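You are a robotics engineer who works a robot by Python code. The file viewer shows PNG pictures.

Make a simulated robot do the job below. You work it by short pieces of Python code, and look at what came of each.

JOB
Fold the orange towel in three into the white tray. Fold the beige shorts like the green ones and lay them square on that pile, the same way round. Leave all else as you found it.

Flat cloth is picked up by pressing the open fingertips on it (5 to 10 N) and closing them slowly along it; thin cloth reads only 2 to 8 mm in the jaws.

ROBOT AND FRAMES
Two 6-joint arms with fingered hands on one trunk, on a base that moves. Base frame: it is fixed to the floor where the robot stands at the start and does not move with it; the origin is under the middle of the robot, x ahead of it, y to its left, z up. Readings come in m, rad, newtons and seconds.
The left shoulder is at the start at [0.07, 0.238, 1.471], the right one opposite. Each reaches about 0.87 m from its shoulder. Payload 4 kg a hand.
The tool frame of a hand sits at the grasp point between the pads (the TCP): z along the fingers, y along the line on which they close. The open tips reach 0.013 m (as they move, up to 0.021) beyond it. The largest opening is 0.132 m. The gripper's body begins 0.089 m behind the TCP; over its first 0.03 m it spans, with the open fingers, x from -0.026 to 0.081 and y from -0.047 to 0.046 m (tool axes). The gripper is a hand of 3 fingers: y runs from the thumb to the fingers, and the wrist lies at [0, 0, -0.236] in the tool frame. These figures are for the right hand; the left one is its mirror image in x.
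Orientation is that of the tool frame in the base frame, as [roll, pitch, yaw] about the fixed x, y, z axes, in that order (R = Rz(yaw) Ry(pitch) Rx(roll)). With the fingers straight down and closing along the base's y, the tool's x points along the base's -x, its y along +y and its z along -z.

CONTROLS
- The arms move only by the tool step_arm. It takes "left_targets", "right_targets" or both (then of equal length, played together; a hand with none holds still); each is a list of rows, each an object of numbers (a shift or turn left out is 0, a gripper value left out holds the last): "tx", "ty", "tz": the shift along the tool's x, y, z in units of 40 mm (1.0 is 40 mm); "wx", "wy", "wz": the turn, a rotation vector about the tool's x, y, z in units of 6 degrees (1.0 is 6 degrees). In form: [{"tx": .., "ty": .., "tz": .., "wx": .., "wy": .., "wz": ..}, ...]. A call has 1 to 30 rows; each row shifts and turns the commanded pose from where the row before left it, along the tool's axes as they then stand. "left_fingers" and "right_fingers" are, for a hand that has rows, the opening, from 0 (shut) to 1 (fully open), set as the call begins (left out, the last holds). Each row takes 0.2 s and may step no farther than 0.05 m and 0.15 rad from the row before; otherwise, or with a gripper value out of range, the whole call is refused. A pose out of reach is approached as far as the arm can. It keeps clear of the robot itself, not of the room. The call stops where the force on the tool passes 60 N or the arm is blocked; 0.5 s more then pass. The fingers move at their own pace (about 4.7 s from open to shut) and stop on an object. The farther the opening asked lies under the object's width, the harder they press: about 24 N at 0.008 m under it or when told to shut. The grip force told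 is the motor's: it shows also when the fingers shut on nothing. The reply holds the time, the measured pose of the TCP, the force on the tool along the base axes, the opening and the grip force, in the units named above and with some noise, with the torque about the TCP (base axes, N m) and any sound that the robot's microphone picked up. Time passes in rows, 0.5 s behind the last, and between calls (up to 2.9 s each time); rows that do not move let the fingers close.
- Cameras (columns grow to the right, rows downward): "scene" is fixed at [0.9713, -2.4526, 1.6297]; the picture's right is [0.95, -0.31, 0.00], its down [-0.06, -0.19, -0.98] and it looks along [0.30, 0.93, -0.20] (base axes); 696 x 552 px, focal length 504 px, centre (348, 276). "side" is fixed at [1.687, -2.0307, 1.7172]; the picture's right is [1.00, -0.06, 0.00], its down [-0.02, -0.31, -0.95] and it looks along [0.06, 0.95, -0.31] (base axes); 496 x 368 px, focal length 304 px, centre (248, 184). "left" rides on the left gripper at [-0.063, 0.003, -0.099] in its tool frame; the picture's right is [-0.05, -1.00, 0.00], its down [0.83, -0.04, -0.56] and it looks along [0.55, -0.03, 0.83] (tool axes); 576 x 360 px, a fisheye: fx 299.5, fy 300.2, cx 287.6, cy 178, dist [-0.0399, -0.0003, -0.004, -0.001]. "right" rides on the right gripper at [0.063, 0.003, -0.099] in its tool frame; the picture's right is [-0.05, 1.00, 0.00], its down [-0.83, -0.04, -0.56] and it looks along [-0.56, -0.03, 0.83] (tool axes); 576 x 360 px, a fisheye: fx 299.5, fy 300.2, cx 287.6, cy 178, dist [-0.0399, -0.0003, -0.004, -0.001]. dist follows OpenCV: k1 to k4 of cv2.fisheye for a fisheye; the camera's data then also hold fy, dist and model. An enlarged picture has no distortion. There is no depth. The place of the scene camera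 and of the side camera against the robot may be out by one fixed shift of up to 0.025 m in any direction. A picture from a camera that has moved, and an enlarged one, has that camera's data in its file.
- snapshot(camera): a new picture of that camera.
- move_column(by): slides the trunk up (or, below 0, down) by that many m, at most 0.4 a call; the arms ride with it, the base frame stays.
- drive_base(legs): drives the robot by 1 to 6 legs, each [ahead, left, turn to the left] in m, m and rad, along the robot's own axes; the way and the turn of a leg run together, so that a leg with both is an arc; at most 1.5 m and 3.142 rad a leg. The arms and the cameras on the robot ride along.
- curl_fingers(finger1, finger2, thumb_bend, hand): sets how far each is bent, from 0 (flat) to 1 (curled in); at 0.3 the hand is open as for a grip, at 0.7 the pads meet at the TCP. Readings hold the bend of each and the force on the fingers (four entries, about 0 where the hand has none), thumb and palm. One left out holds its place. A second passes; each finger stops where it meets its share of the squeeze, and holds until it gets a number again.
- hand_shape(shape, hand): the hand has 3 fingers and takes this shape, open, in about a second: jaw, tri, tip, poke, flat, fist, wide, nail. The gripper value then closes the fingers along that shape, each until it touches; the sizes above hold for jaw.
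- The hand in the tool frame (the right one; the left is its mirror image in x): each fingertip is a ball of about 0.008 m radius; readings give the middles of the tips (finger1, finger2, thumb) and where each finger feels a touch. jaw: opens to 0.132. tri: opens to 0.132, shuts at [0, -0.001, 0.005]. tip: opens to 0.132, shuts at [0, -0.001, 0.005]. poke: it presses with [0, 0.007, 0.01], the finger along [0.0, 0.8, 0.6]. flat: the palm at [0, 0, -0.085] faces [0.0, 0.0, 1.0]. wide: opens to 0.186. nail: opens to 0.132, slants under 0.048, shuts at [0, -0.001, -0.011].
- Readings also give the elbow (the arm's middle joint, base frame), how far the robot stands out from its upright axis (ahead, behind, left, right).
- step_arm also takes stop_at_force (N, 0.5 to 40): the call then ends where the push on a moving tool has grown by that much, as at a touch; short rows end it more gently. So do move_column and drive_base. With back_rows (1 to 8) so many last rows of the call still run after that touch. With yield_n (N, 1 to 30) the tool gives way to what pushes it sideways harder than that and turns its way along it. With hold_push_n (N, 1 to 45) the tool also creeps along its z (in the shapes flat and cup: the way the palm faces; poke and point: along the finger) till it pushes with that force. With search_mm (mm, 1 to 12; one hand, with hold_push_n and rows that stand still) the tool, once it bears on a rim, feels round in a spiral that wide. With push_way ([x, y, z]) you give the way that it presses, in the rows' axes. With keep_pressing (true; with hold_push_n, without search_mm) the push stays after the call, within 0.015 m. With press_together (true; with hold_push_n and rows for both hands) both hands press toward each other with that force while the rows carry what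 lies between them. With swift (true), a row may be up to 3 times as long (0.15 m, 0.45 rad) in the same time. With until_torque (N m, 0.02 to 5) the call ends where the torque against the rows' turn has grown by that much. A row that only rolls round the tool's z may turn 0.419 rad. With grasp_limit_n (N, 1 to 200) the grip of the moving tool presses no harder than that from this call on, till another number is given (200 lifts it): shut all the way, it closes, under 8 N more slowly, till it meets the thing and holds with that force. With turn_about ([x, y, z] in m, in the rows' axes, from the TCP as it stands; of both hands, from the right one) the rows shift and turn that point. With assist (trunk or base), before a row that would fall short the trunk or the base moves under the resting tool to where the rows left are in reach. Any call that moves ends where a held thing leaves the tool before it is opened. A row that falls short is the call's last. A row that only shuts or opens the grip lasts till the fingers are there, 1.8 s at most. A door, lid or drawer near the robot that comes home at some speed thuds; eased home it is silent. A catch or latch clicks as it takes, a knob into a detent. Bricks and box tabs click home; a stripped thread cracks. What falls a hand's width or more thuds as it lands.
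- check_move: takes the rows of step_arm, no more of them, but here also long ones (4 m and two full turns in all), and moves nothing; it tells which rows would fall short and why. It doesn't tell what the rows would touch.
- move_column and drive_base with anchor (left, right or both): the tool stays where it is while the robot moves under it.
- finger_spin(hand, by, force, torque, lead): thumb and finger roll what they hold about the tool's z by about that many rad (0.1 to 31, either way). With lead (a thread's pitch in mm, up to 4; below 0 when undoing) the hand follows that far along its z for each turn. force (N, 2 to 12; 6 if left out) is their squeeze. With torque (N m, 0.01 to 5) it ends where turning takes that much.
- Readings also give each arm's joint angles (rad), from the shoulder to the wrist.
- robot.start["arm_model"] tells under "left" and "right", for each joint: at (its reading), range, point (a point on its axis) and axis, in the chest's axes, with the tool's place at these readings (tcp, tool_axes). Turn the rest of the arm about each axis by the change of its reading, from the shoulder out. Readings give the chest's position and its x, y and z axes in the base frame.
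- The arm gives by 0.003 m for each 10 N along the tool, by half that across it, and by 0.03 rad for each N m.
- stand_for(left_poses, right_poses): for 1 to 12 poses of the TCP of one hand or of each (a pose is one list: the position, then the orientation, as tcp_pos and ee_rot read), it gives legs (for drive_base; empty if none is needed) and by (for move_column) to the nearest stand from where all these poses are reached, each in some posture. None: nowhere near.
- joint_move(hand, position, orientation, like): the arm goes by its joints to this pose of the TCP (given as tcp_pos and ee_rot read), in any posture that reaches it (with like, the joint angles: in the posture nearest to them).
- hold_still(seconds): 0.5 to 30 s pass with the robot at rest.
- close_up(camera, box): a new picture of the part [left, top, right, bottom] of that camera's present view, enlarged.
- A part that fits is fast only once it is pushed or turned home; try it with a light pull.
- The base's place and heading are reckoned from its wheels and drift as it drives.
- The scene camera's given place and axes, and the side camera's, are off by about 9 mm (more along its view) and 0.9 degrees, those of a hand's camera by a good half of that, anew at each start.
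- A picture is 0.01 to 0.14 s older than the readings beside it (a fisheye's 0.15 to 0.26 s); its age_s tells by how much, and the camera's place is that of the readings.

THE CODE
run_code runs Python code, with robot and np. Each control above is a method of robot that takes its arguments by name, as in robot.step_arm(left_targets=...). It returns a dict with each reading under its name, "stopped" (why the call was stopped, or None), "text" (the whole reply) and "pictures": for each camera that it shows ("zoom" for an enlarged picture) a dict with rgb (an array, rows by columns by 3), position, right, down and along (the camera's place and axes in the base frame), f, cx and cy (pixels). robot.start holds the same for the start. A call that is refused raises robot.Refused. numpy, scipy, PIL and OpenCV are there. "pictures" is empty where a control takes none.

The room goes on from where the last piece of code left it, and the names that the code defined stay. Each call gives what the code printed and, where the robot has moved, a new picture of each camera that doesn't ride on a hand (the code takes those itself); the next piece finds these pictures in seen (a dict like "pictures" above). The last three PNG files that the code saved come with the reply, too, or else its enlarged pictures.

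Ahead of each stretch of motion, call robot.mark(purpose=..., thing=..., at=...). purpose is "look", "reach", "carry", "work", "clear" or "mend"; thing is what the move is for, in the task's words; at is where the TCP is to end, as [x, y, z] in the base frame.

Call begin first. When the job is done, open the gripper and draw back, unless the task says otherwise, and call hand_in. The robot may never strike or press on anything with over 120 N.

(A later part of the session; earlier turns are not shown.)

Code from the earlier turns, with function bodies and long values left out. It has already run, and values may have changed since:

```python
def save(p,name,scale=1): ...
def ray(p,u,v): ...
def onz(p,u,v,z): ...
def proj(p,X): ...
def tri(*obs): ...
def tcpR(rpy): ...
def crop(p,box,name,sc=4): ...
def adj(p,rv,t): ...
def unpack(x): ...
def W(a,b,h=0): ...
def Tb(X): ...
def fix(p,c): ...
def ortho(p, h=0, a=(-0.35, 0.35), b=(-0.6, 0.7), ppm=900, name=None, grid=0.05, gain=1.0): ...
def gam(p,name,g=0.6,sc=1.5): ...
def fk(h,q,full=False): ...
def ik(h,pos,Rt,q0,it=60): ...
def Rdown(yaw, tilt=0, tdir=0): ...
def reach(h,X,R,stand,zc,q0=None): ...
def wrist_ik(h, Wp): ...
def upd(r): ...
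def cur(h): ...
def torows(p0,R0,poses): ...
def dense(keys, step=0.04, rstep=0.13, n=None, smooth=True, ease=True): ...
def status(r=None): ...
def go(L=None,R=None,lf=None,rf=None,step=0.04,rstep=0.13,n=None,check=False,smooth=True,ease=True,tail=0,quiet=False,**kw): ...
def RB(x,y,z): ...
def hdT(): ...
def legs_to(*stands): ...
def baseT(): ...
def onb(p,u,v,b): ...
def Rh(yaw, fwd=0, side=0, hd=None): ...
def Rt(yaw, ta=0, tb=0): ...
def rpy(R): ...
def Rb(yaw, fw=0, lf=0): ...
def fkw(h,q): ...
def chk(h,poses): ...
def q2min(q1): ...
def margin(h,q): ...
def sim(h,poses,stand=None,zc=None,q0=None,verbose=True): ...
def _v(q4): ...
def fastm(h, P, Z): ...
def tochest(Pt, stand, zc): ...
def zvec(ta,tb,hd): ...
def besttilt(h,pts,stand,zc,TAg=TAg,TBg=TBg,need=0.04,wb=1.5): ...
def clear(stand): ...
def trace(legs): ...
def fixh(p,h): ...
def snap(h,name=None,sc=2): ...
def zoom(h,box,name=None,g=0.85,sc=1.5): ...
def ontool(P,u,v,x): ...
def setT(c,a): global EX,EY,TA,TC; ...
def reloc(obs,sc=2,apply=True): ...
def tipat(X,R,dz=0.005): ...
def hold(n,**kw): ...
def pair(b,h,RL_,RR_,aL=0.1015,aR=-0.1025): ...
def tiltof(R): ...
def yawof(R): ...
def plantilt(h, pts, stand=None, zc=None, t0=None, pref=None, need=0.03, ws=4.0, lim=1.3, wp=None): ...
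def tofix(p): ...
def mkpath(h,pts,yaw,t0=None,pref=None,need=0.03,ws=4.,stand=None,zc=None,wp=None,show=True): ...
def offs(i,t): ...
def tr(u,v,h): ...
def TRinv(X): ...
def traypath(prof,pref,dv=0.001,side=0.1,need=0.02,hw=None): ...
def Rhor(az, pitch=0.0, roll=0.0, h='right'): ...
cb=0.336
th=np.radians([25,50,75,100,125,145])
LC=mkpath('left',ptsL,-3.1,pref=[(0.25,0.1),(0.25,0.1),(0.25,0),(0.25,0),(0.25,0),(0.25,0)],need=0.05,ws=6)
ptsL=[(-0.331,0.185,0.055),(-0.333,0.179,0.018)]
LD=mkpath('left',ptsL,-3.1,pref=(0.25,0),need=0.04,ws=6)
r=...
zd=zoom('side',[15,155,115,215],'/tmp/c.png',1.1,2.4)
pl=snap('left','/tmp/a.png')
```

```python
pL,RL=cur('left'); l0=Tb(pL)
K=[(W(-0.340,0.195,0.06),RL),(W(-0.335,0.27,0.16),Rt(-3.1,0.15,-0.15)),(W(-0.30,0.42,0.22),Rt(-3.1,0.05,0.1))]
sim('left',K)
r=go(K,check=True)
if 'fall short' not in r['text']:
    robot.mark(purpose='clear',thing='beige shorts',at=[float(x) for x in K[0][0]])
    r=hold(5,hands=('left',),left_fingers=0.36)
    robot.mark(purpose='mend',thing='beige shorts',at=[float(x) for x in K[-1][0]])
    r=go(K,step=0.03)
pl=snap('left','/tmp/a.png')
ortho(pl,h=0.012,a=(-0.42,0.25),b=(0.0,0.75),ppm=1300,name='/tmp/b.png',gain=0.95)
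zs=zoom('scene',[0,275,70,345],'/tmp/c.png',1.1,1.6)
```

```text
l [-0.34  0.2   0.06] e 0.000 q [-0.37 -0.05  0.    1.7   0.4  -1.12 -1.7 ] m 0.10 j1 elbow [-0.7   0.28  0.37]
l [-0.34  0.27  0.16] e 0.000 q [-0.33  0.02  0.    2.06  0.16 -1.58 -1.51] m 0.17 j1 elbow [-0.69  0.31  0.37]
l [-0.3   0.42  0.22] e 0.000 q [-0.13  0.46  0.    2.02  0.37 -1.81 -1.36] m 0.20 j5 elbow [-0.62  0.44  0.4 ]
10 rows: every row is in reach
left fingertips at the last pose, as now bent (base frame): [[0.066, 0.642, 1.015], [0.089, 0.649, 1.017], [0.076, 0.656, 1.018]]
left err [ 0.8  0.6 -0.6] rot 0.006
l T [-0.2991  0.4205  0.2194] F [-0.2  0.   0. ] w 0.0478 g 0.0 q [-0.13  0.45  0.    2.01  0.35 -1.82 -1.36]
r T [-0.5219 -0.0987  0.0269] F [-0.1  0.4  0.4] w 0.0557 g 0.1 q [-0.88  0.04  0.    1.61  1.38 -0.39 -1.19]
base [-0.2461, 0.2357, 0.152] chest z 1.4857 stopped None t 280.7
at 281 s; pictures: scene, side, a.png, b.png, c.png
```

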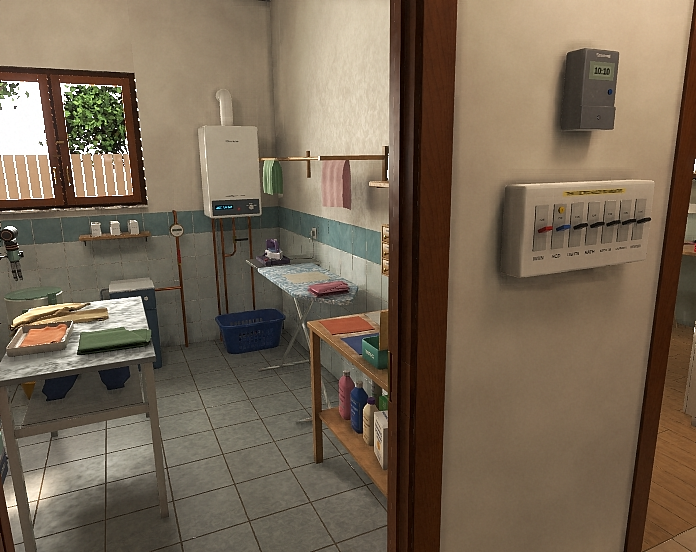

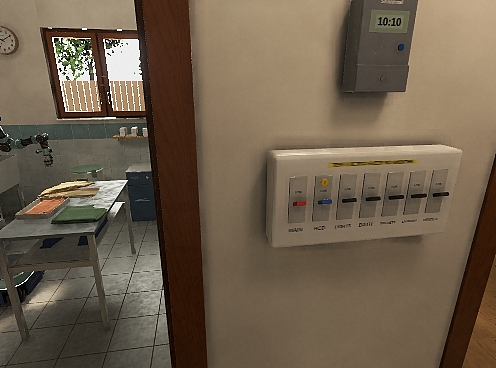

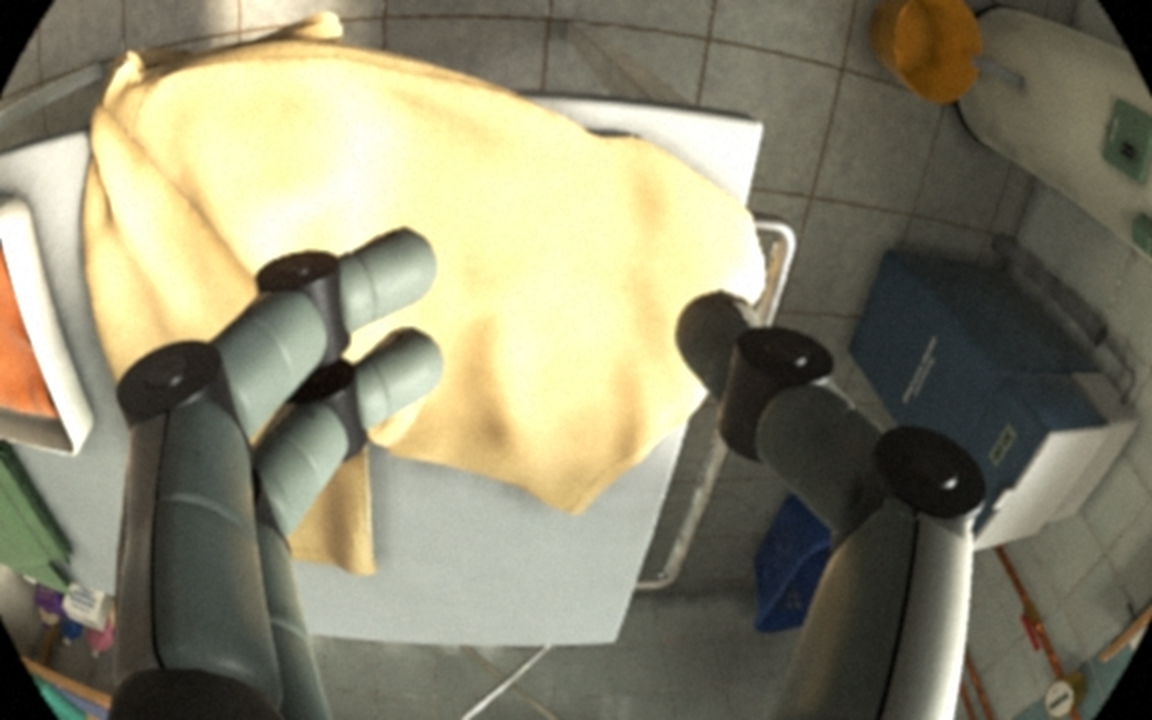

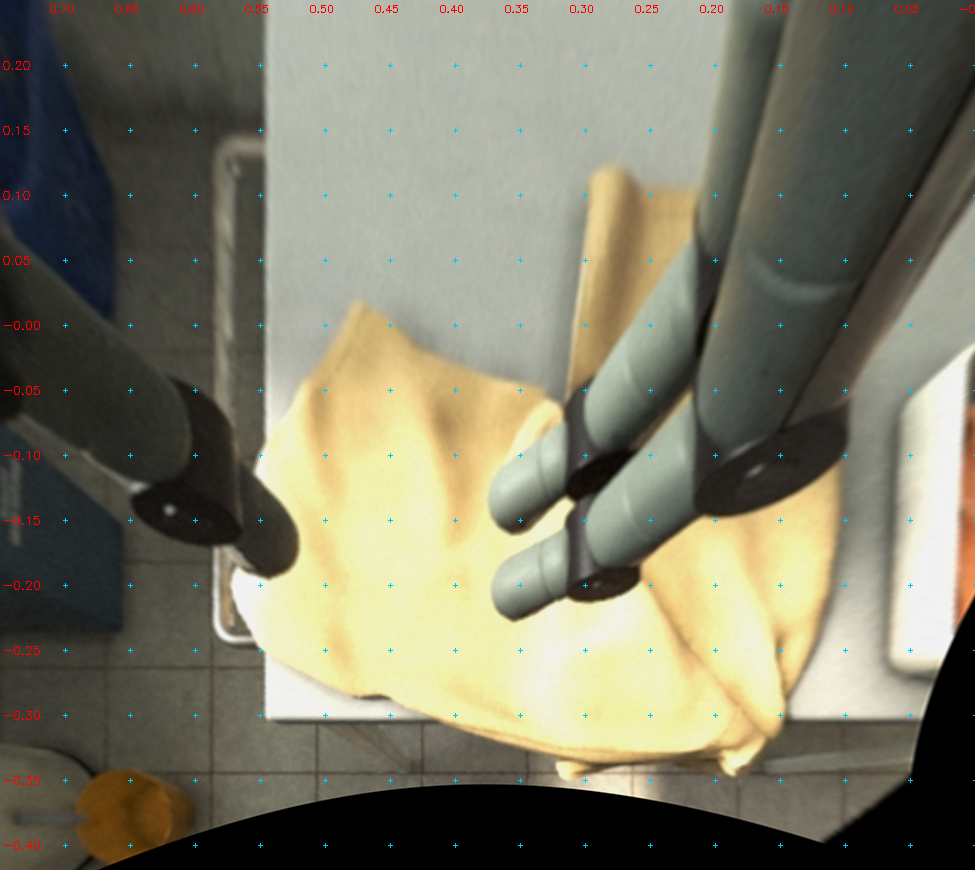

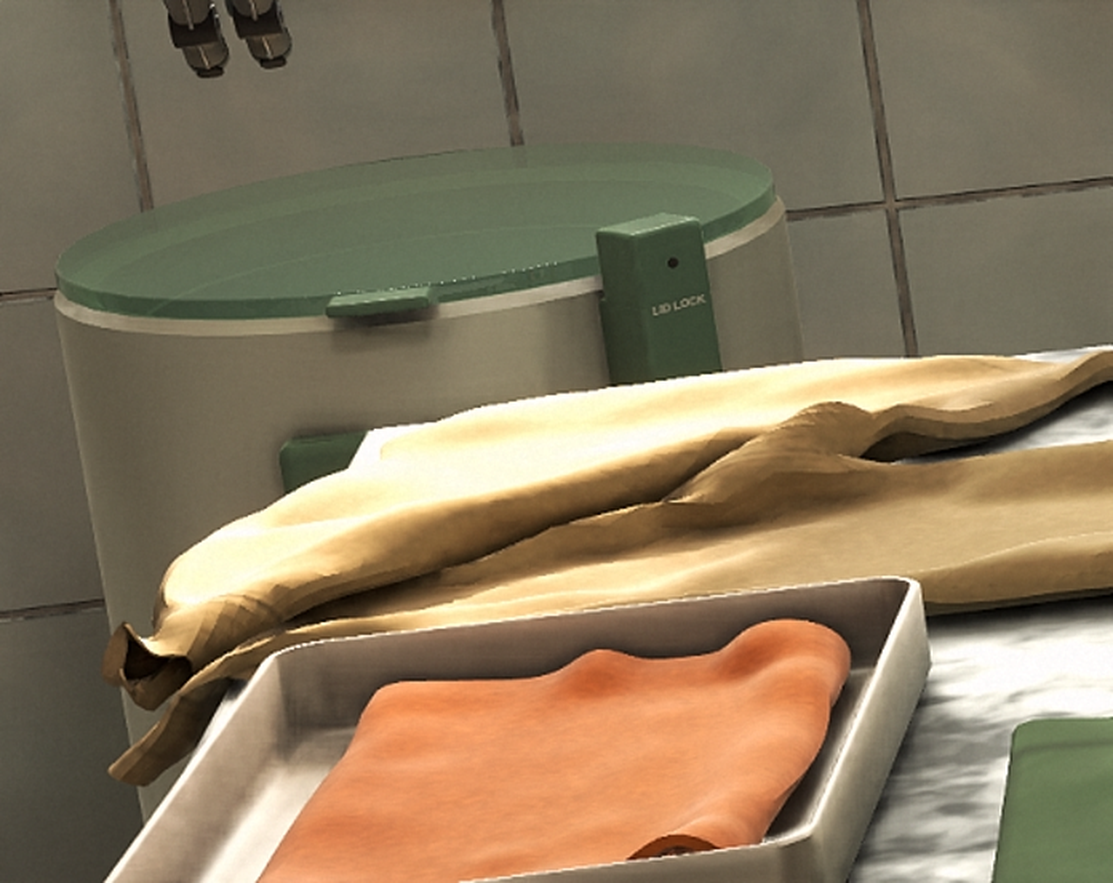

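```python
C1=np.array([-0.33,0.17]); u=np.array([0.866,0.5]); nrm=np.array([-0.5,0.866]); Pg=np.array([-0.205,0.512])
al=(Pg-C1)@u; pe=(Pg-C1)@nrm; print(al,pe)
ths=np.radians([0,25,55,85,115,145,165,180])
ptsF=[tuple(C1+(al+0.012*t/np.pi)*u+pe*np.cos(t)*nrm)+(0.016+0.92*pe*np.sin(t)+0.022*t/np.pi,) for t in ths]
print(np.round(ptsF,3))
for zc in (1.33,1.28,1.24):
    print(zc,plantilt('left',ptsF,zc=zc,t0=(0,0),pref=(0,0),need=0.05,ws=4,wp=[50,3,1,1,1,1,1,1]))
zl=zoom('left',[250,30,450,230],'/tmp/c.png',1.6,1.5)
```

```text
0.27925 0.23367199999999996
[[-0.205  0.512  0.016]
 [-0.193  0.494  0.11 ]
 [-0.152  0.428  0.199]
 [-0.093  0.33   0.241]
 [-0.032  0.228  0.225]
 [ 0.016  0.149  0.157]
 [ 0.034  0.12   0.092]
 [ 0.039  0.113  0.038]]
1.33 ([(np.float64(0.0), np.float64(0.0)), (np.float64(0.05), np.float64(-0.05)), (np.float64(0.2), np.float64(-0.1)), (np.float64(0.35), np.float64(-0.15)), (np.float64(0.3), np.float64(-0.15)), (np.float64(0.3), np.float64(-0.15)), (np.float64(0.4), np.float64(-0.2)), (np.float64(0.6), np.float64(-0.35))], [0.39, 0.21, 0.09, 0.07, 0.17, 0.07, 0.05, 0.06])
1.28 ([(np.float64(0.0), np.float64(0.0)), (np.float64(0.1), np.float64(-0.05)), (np.float64(0.25), np.float64(-0.15)), (np.float64(0.45), np.float64(-0.2)), (np.float64(0.35), np.float64(-0.15)), (np.float64(0.3), np.float64(-0.15)), (np.float64(0.3), np.float64(-0.2)), (np.float64(0.4), np.float64(-0.3))], [0.26, 0.17, 0.07, 0.06, 0.09, 0.07, 0.06, 0.05])
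1.24 ([(np.float64(0.0), np.float64(0.0)), (np.float64(0.1), np.float64(-0.05)), (np.float64(0.3), np.float64(-0.15)), (np.float64(0.5), np.float64(-0.25)), (np.float64(0.4), np.float64(-0.25)), (np.float64(0.3), np.float64(-0.2)), (np.float64(0.3), np.float64(-0.2)), (np.float64(0.35), np.float64(-0.2))], [0.17, 0.09, 0.05, 0.06, 0.05, 0.1, 0.08, 0.06])
at 281 s; pictures: c.png
```

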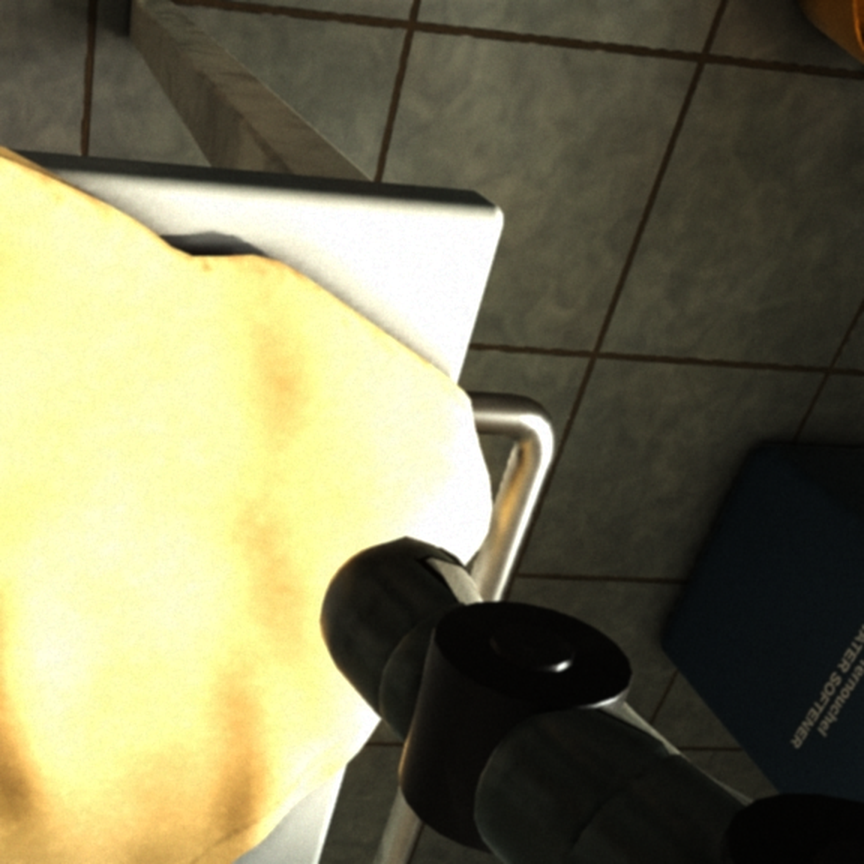

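```python
Pg=np.array([-0.205,0.508]); YG=-2.62
K=[(W(Pg[0],Pg[1],0.235),Rt(YG))]
r=go(K,check=True)
if 'fall short' not in r['text']:
    robot.mark(purpose='mend',thing='beige shorts',at=[float(x) for x in W(Pg[0],Pg[1],0.016)])
    r=go(K,step=0.035,rstep=0.12)
    pl0=snap('left'); ortho(pl0,h=0.008,a=(-0.36,0.1),b=(0.3,0.7),ppm=1800,name='/tmp/b.png',gain=0.95)
    r=upd(robot.move_column(by=-0.195)); status()
    pl=snap('left','/tmp/a.png')
```

```text
5 rows: every row is in reach
left fingertips at the last pose, as now bent (base frame): [[0.169, 0.711, 1.03], [0.188, 0.726, 1.03], [0.139, 0.77, 1.031]]
left err [ 1.  -0.3 -1. ] rot 0.005
l T [-0.204   0.5075  0.234 ] F [ 0.  -0.2 -0.3] w 0.0478 g 0.0 q [ 0.25  0.58  0.    1.52  0.57 -1.77 -1.09]
r T [-0.5216 -0.0985  0.0269] F [-0.1  0.5  0.3] w 0.0557 g 0.0 q [-0.88  0.04  0.    1.61  1.38 -0.39 -1.19]
base [-0.2461, 0.2357, 0.152] chest z 1.4857 stopped None t 282.4
l T [-0.2039  0.5074  0.04  ] F [ 0.  -0.3 -0.1] w 0.0478 g 0.1 q [ 0.25  0.58  0.    1.52  0.57 -1.77 -1.09]
r T [-0.5222 -0.099  -0.1676] F [-0.1  0.4  0.3] w 0.0557 g 0.1 q [-0.88  0.04  0.    1.61  1.38 -0.39 -1.19]
base [-0.2461, 0.2357, 0.152] chest z 1.2914 stopped None t 285.3
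at 285 s; pictures: scene, side, b.png, a.png
```

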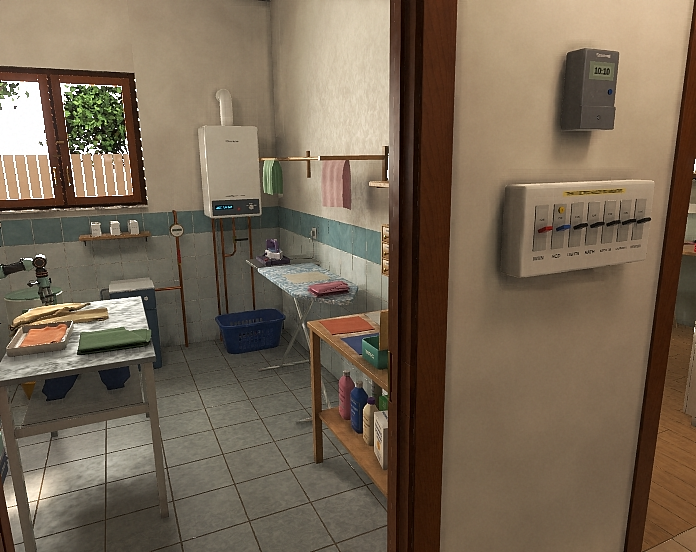

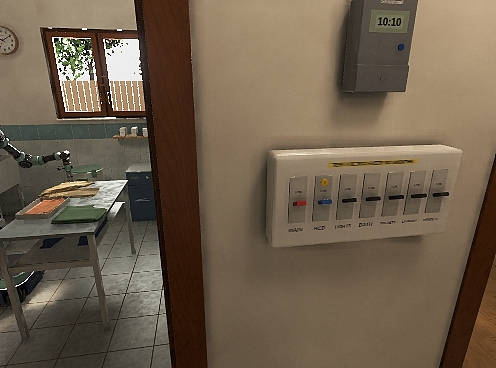

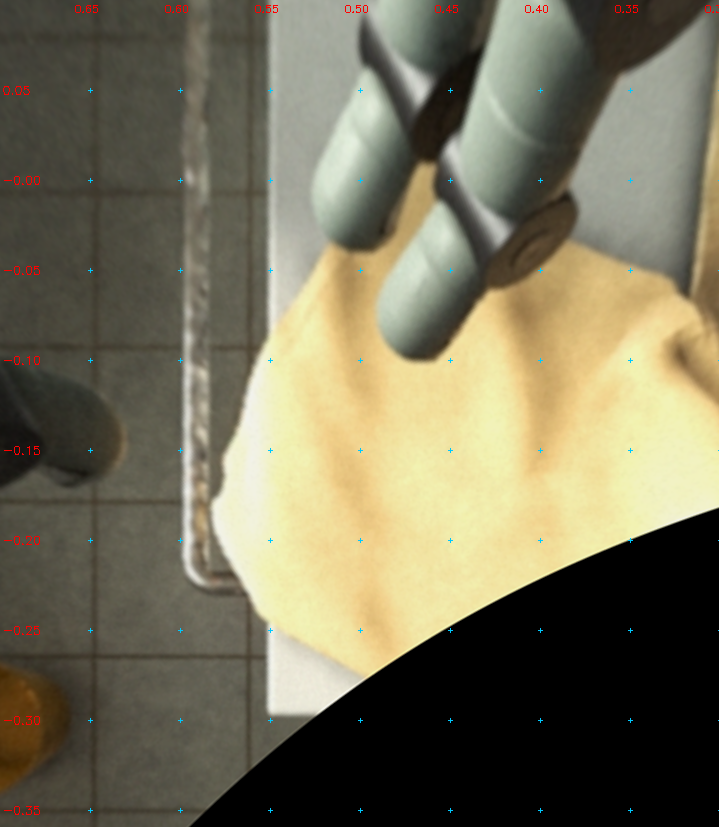

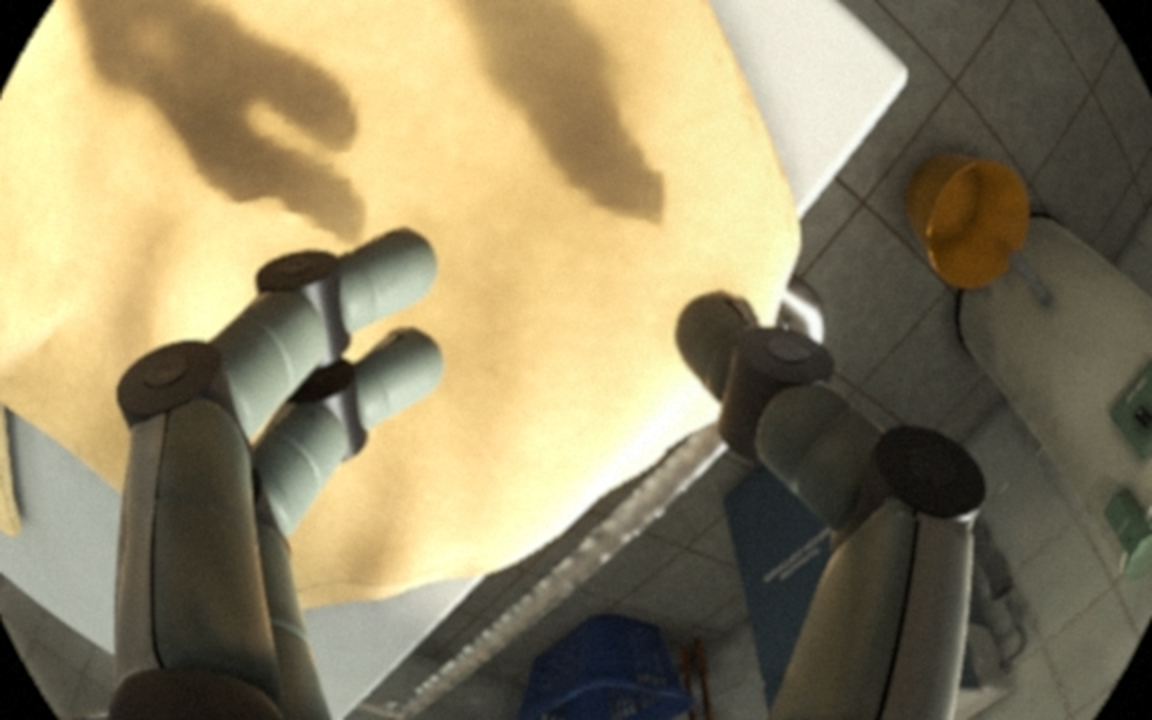

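```python
r=go([(W(Pg[0],Pg[1]+0.002,0.025),Rt(YG))],step=0.01,quiet=True)
r=hold(8,hands=('left',),hold_push_n=6); status()
r=hold(12,hands=('left',),hold_push_n=6,left_fingers=0.0,grasp_limit_n=20); status()
pl=snap('left','/tmp/a.png')
```

```text
l T [-0.2049  0.5097  0.0157] F [-0.1 -0.1  5.8] w 0.0481 g 0.0 q [ 0.23  0.56  0.    1.46  0.56 -1.7  -1.11]
r T [-0.5222 -0.0993 -0.1682] F [-0.1  0.4  0.3] w 0.0557 g 0.1 q [-0.88  0.04  0.    1.61  1.39 -0.39 -1.2 ]
base [-0.2461, 0.2357, 0.152] chest z 1.2914 stopped None t 288.2
l T [-0.2047  0.5094  0.0161] F [ 0.3 -0.8  5.9] w 0.0 g 20.5 q [ 0.23  0.56  0.    1.46  0.56 -1.7  -1.11]
r T [-0.5222 -0.0993 -0.1681] F [0.  0.5 0.2] w 0.0557 g 0.0 q [-0.88  0.04  0.    1.61  1.39 -0.39 -1.2 ]
base [-0.2461, 0.2357, 0.152] chest z 1.2914 stopped None t 293.4
at 293 s; pictures: scene, side, a.png
```

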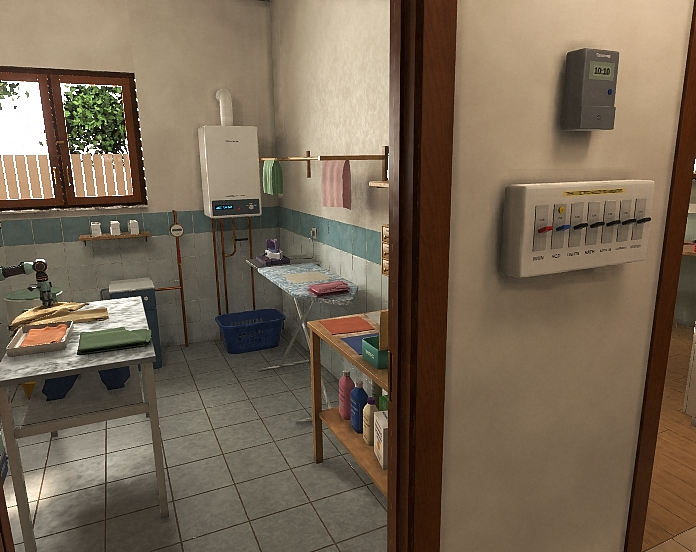

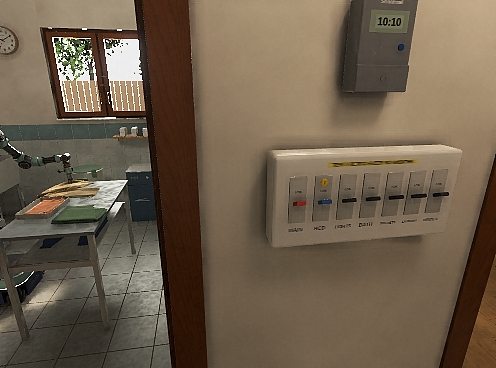

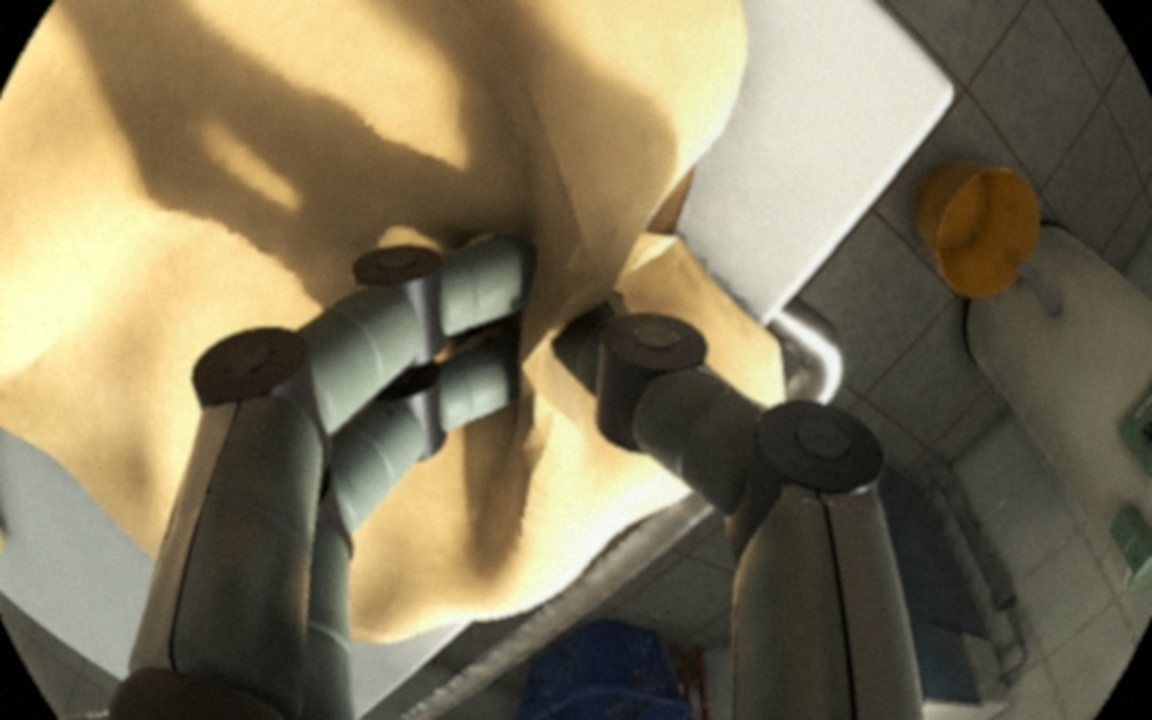

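```python
ths=np.radians([12,30,55,85,115,142])
ptsF=[tuple(C1+(al+0.012*t/np.pi)*u+0.228*np.cos(t)*nrm)+(0.016+0.195*np.sin(t)+0.02*t/np.pi,) for t in ths]
LE=mkpath('left',ptsF,YG,pref=(0,0),need=0.05,ws=4)
r=go(LE,check=True,step=0.025)
if 'fall short' not in r['text']:
    robot.mark(purpose='work',thing='beige shorts',at=[float(x) for x in W(0.04,0.113,0.04)])
    r=go(LE,step=0.025,rstep=0.07)
zd=zoom('side',[15,145,115,215],'/tmp/c.png',1.1,2.4)
zs=zoom('scene',[0,255,130,345],'/tmp/b.png',1.1,1.6)
pl=snap('left','/tmp/a.png')
```

```text
left [(0.05, -0.05), (0.1, -0.1), (0.2, -0.2), (0.3, -0.3), (0.2, -0.2), (0.15, -0.15)] [0.25, 0.17, 0.1, 0.06, 0.07, 0.1]
23 rows: every row is in reach
left fingertips at the last pose, as now bent (base frame): [[0.421, 0.415, 0.945], [0.44, 0.428, 0.946], [0.42, 0.435, 0.942]]
left err [ 1.   0.5 -3.9] rot 0.007
l T [0.011  0.1591 0.1479] F [-0.6  0.4 -0.9] w 0.0 g 20.2 q [ 0.97 -0.2   0.    0.82  0.01 -1.63 -0.9 ]
r T [-0.5217 -0.0996 -0.1683] F [0.  0.5 0.3] w 0.0557 g 0.0 q [-0.88  0.04  0.    1.61  1.39 -0.39 -1.2 ]
base [-0.2461, 0.2357, 0.152] chest z 1.2914 stopped None t 299.0
at 299 s; pictures: scene, side, c.png, b.png, a.png
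```

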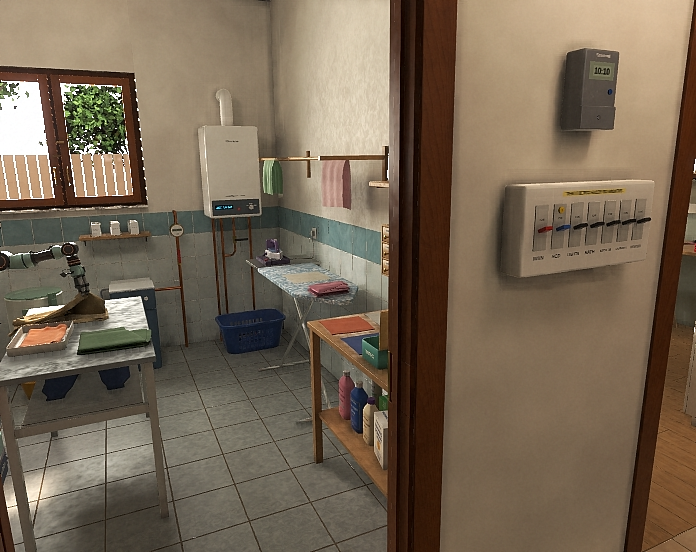

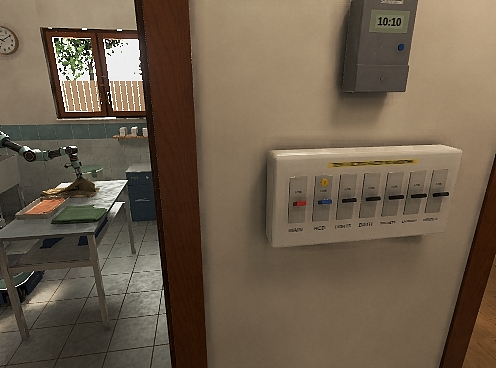

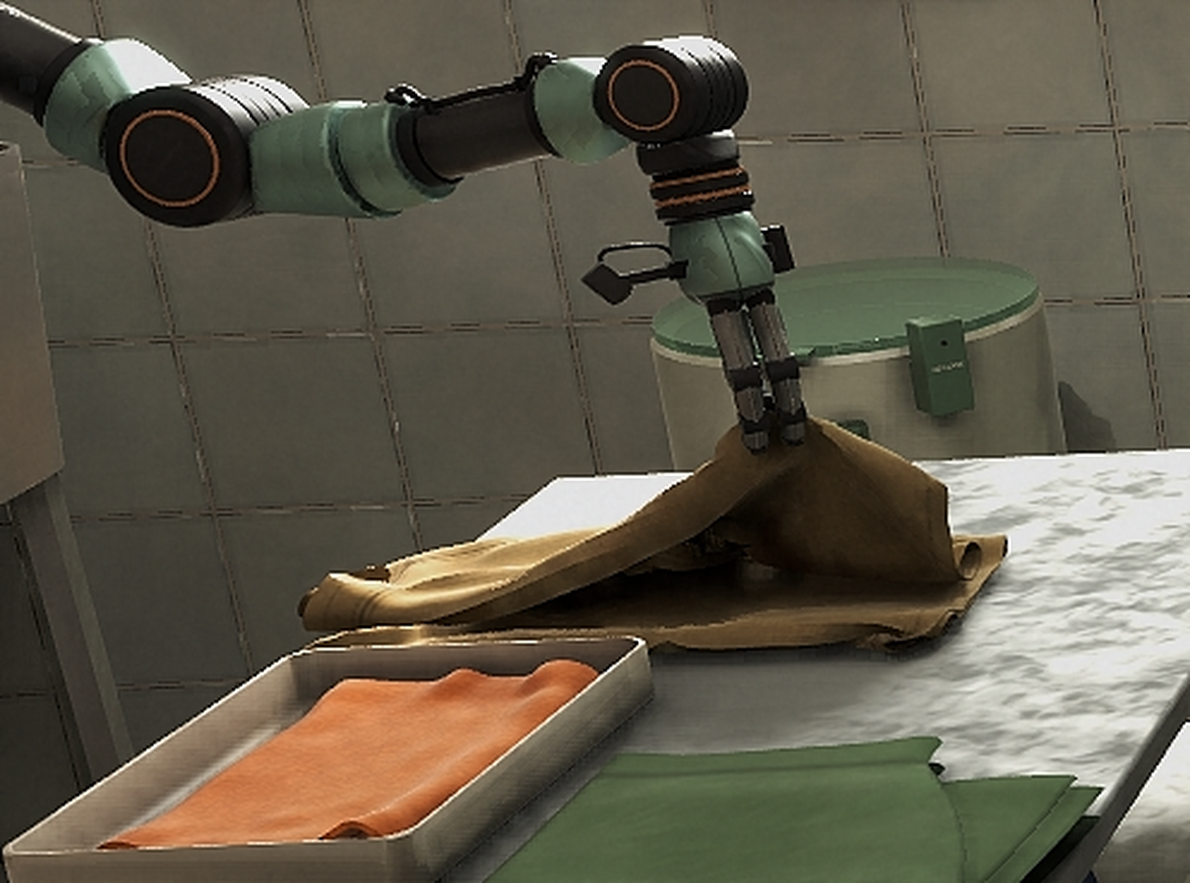

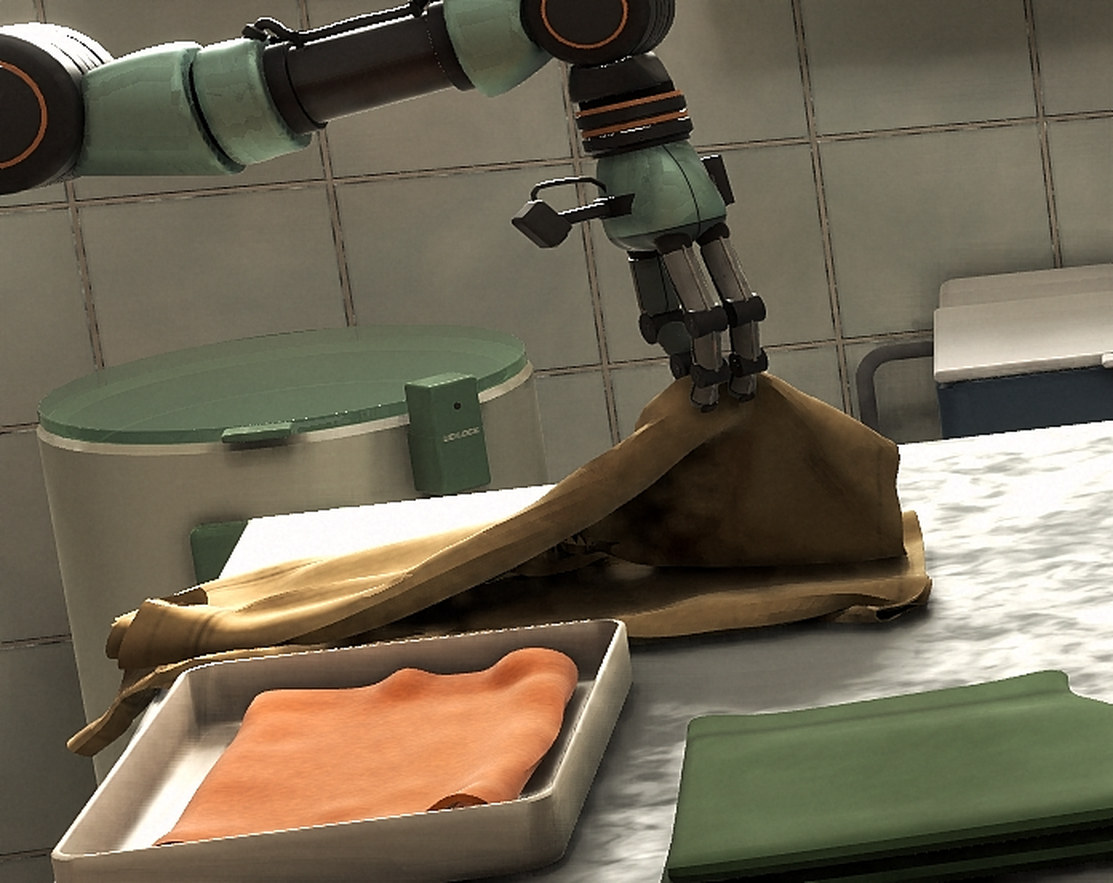

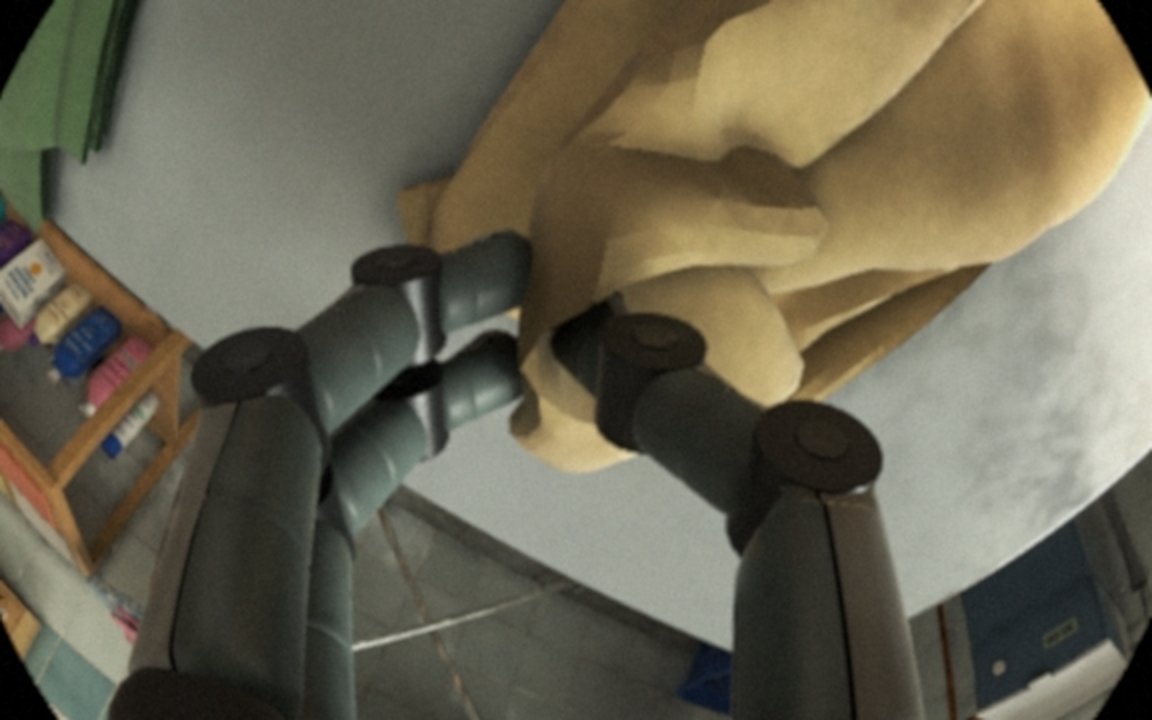

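```python
ptsF=[(0.020,0.120,0.095),(0.024,0.098,0.042)]
LF=mkpath('left',ptsF,YG,pref=(0.1,-0.1),need=0.04,ws=4)
r=go(LF,check=True,step=0.02)
if 'fall short' not in r['text']:
    r=go(LF,step=0.02,rstep=0.07)
    Rl_=cur('left')[1]
    K=[(W(0.015,0.098,0.085),Rl_),(W(-0.10,0.17,0.19),Rt(-2.9,0.25,-0.3)),(W(-0.27,0.25,0.20),Rt(-3.1,0.22,-0.3))]
    sim('left',K)
    r=go(K,check=True)
    if 'fall short' not in r['text']:
        robot.mark(purpose='clear',thing='beige shorts',at=[float(x) for x in K[-1][0]])
        r=hold(6,hands=('left',),left_fingers=0.5,grasp_limit_n=200)
        r=go(K,step=0.035)
zs=zoom('scene',[0,275,120,345],'/tmp/c.png',1.1,1.6)
pl=snap('left','/tmp/a.png')
ortho(pl,h=0.015,a=(-0.42,0.2),b=(-0.05,0.5),ppm=1500,name='/tmp/b.png',gain=0.95)
```

```text
left [(0.25, -0.2), (0.35, -0.25)] [0.07, 0.04]
8 rows: every row is in reach
left fingertips at the last pose, as now bent (base frame): [[0.443, 0.355, 0.84], [0.462, 0.37, 0.844], [0.443, 0.376, 0.836]]
left err [-0.5  0.1  0.6] rot 0.004
l T [0.0235 0.0981 0.0426] F [-1.1  1.   0.2] w 0.0 g 19.7 q [ 0.82 -0.26  0.    0.68  0.02 -1.13 -0.9 ]
r T [-0.5217 -0.0995 -0.1683] F [-0.1  0.5  0.4] w 0.0557 g 0.0 q [-0.88  0.04  0.    1.61  1.39 -0.39 -1.2 ]
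base [-0.2461, 0.2357, 0.152] chest z 1.2914 stopped None t 301.5
l [0.01 0.1  0.08] e 0.000 q [ 0.76 -0.28  0.    0.92 -0.01 -1.32 -0.89] m 0.01 j1 elbow [-0.38  0.21  0.29]
l [-0.1   0.17  0.19] e 0.000 q [ 0.54 -0.21  0.    1.7   0.11 -1.97 -1.19] m 0.01 j1 elbow [-0.42  0.24  0.24]
l [-0.27  0.25  0.2 ] e 0.082 q [ 0.18  0.17  0.    2.37  0.6  -2.01 -1.1 ] m -0.00 j3 elbow [-0.53  0.35  0.18]
12 rows: left hand would fall short: row 4, 5, 6, 7, 8, 9, 10, 11, 12 (row 4: the arm would meet the robot's body; short by 0.032 m and 0.052 rad; the last pose is in reach with the trunk moved by 0.1 m; with assist the robot looks for a place from which the rows are in reach)
left fingertips at the last pose, as now bent (base frame): [[0.123, 0.465, 0.995], [0.146, 0.469, 1.001], [0.132, 0.484, 0.993]]
at 301 s; pictures: scene, side, c.png, a.png, b.png
```

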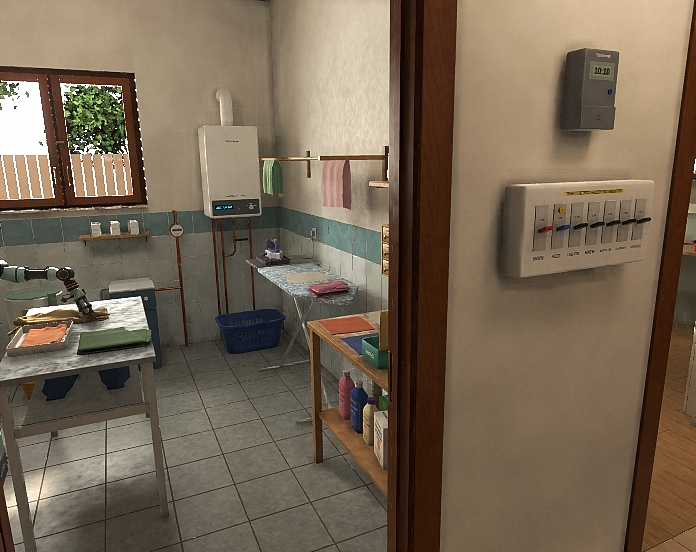

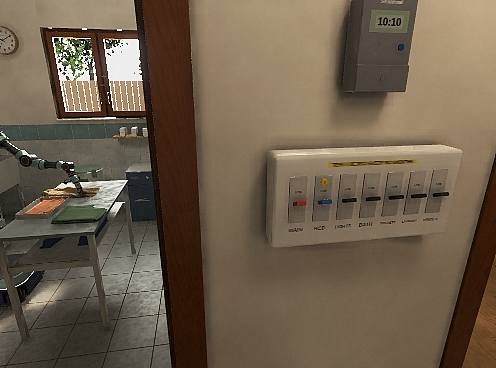

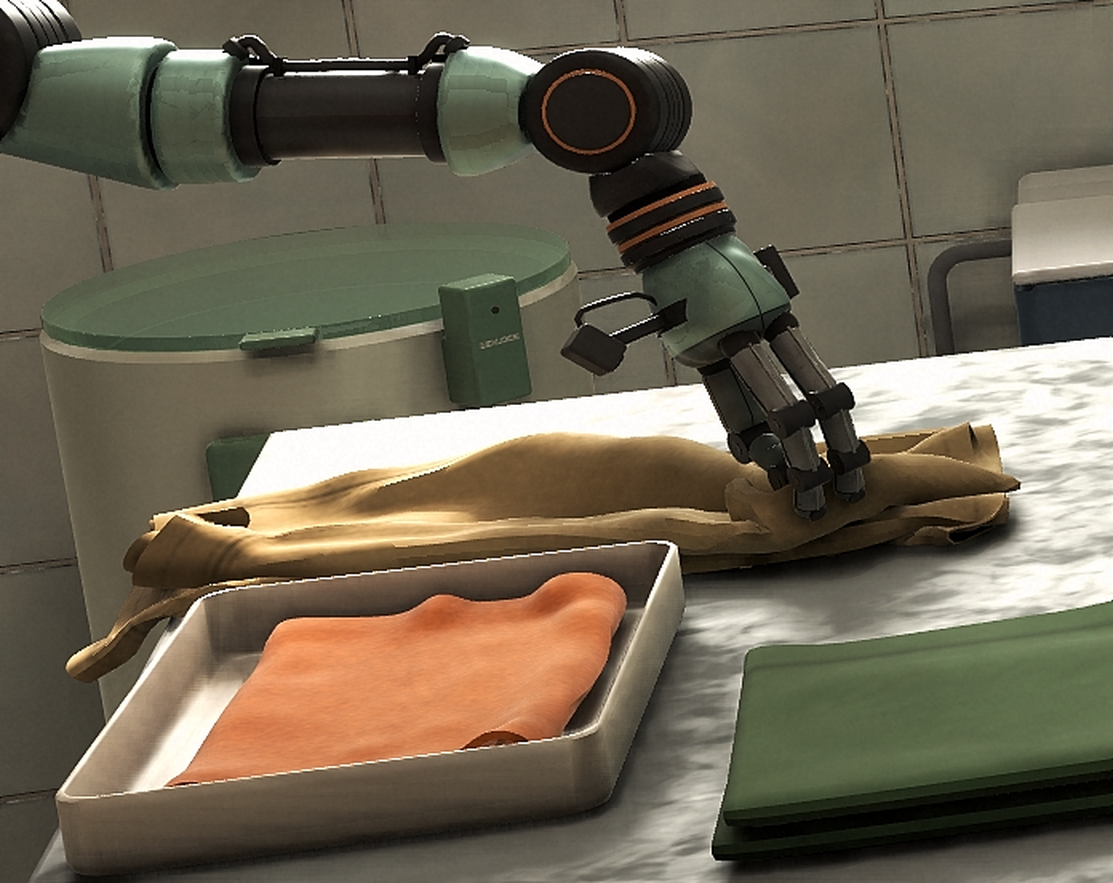

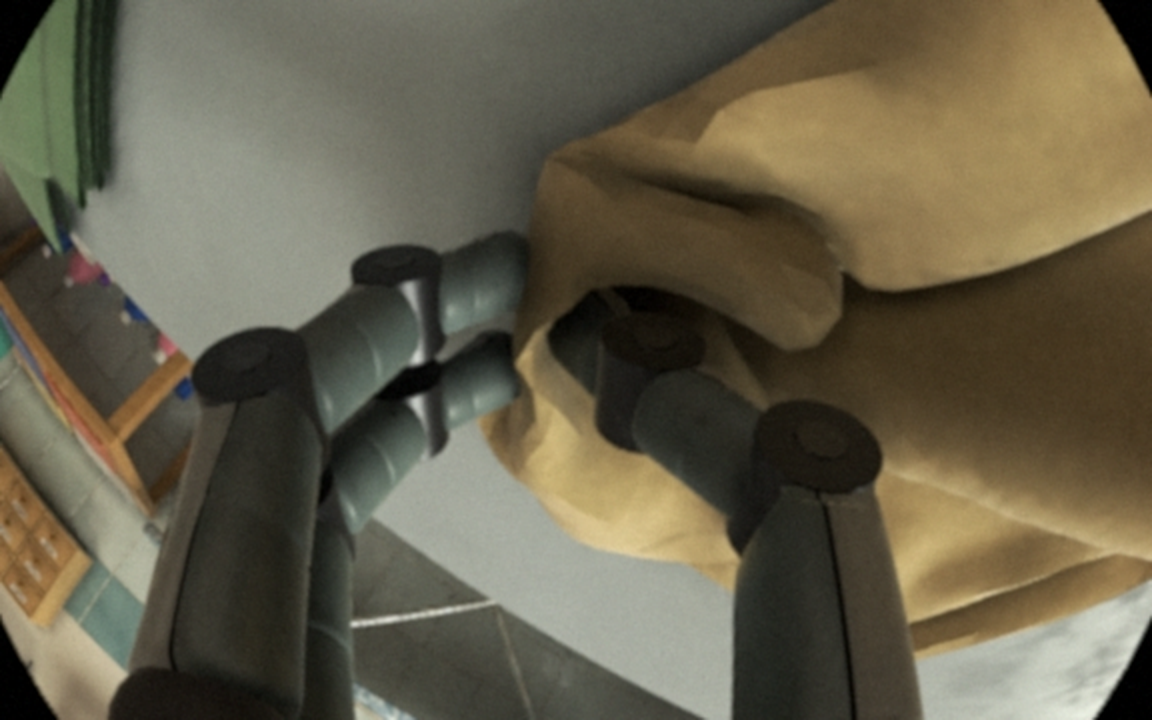

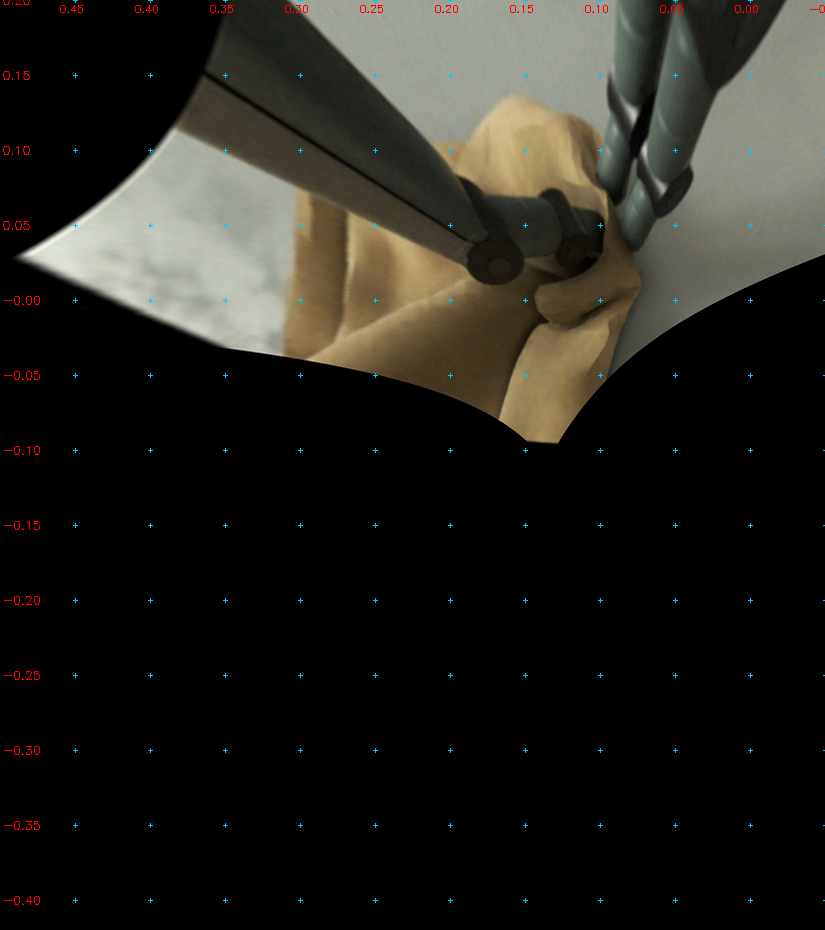

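```python
pts=[(0.036,0.075,0.048),(0.040,0.062,0.085),(-0.02,0.13,0.16),(-0.16,0.24,0.19),(-0.30,0.31,0.16)]
K=mkpath('left',pts,[YG,YG,-2.7,-2.9,-3.0],pref=(0.2,-0.1),need=0.07,ws=4)
sim('left',K)
r=go(K,check=True)
```

```text
left [(0.5, -0.55), (0.45, -0.55), (0.35, -0.45), (0.35, -0.4), (0.3, -0.35)] [0.07, 0.07, 0.08, 0.08, 0.09]
l [0.04 0.07 0.05] e 0.000 q [ 0.72 -0.2   0.    0.78  0.41 -0.97 -1.11] m 0.08 j1 elbow [-0.38  0.24  0.27]
l [0.04 0.06 0.08] e 0.000 q [ 0.78 -0.22  0.    0.8   0.36 -1.08 -1.03] m 0.08 j1 elbow [-0.37  0.23  0.29]
l [-0.02  0.13  0.16] e 0.000 q [ 0.64 -0.17  0.    1.35  0.27 -1.6  -0.99] m 0.09 j1 elbow [-0.4   0.25  0.25]
l [-0.16  0.24  0.19] e 0.000 q [ 0.31  0.13  0.    2.04  0.57 -1.91 -1.04] m 0.09 j5 elbow [-0.49  0.34  0.2 ]
l [-0.3   0.31  0.16] e 0.000 q [-0.23  0.98  0.    2.41  1.07 -1.37 -0.74] m -0.05 j3 elbow [-0.62  0.57  0.31]
16 rows: every row is in reach
left fingertips at the last pose, as now bent (base frame): [[0.086, 0.519, 0.956], [0.108, 0.525, 0.962], [0.093, 0.538, 0.952]]
at 301 s; pictures: scene, side
```

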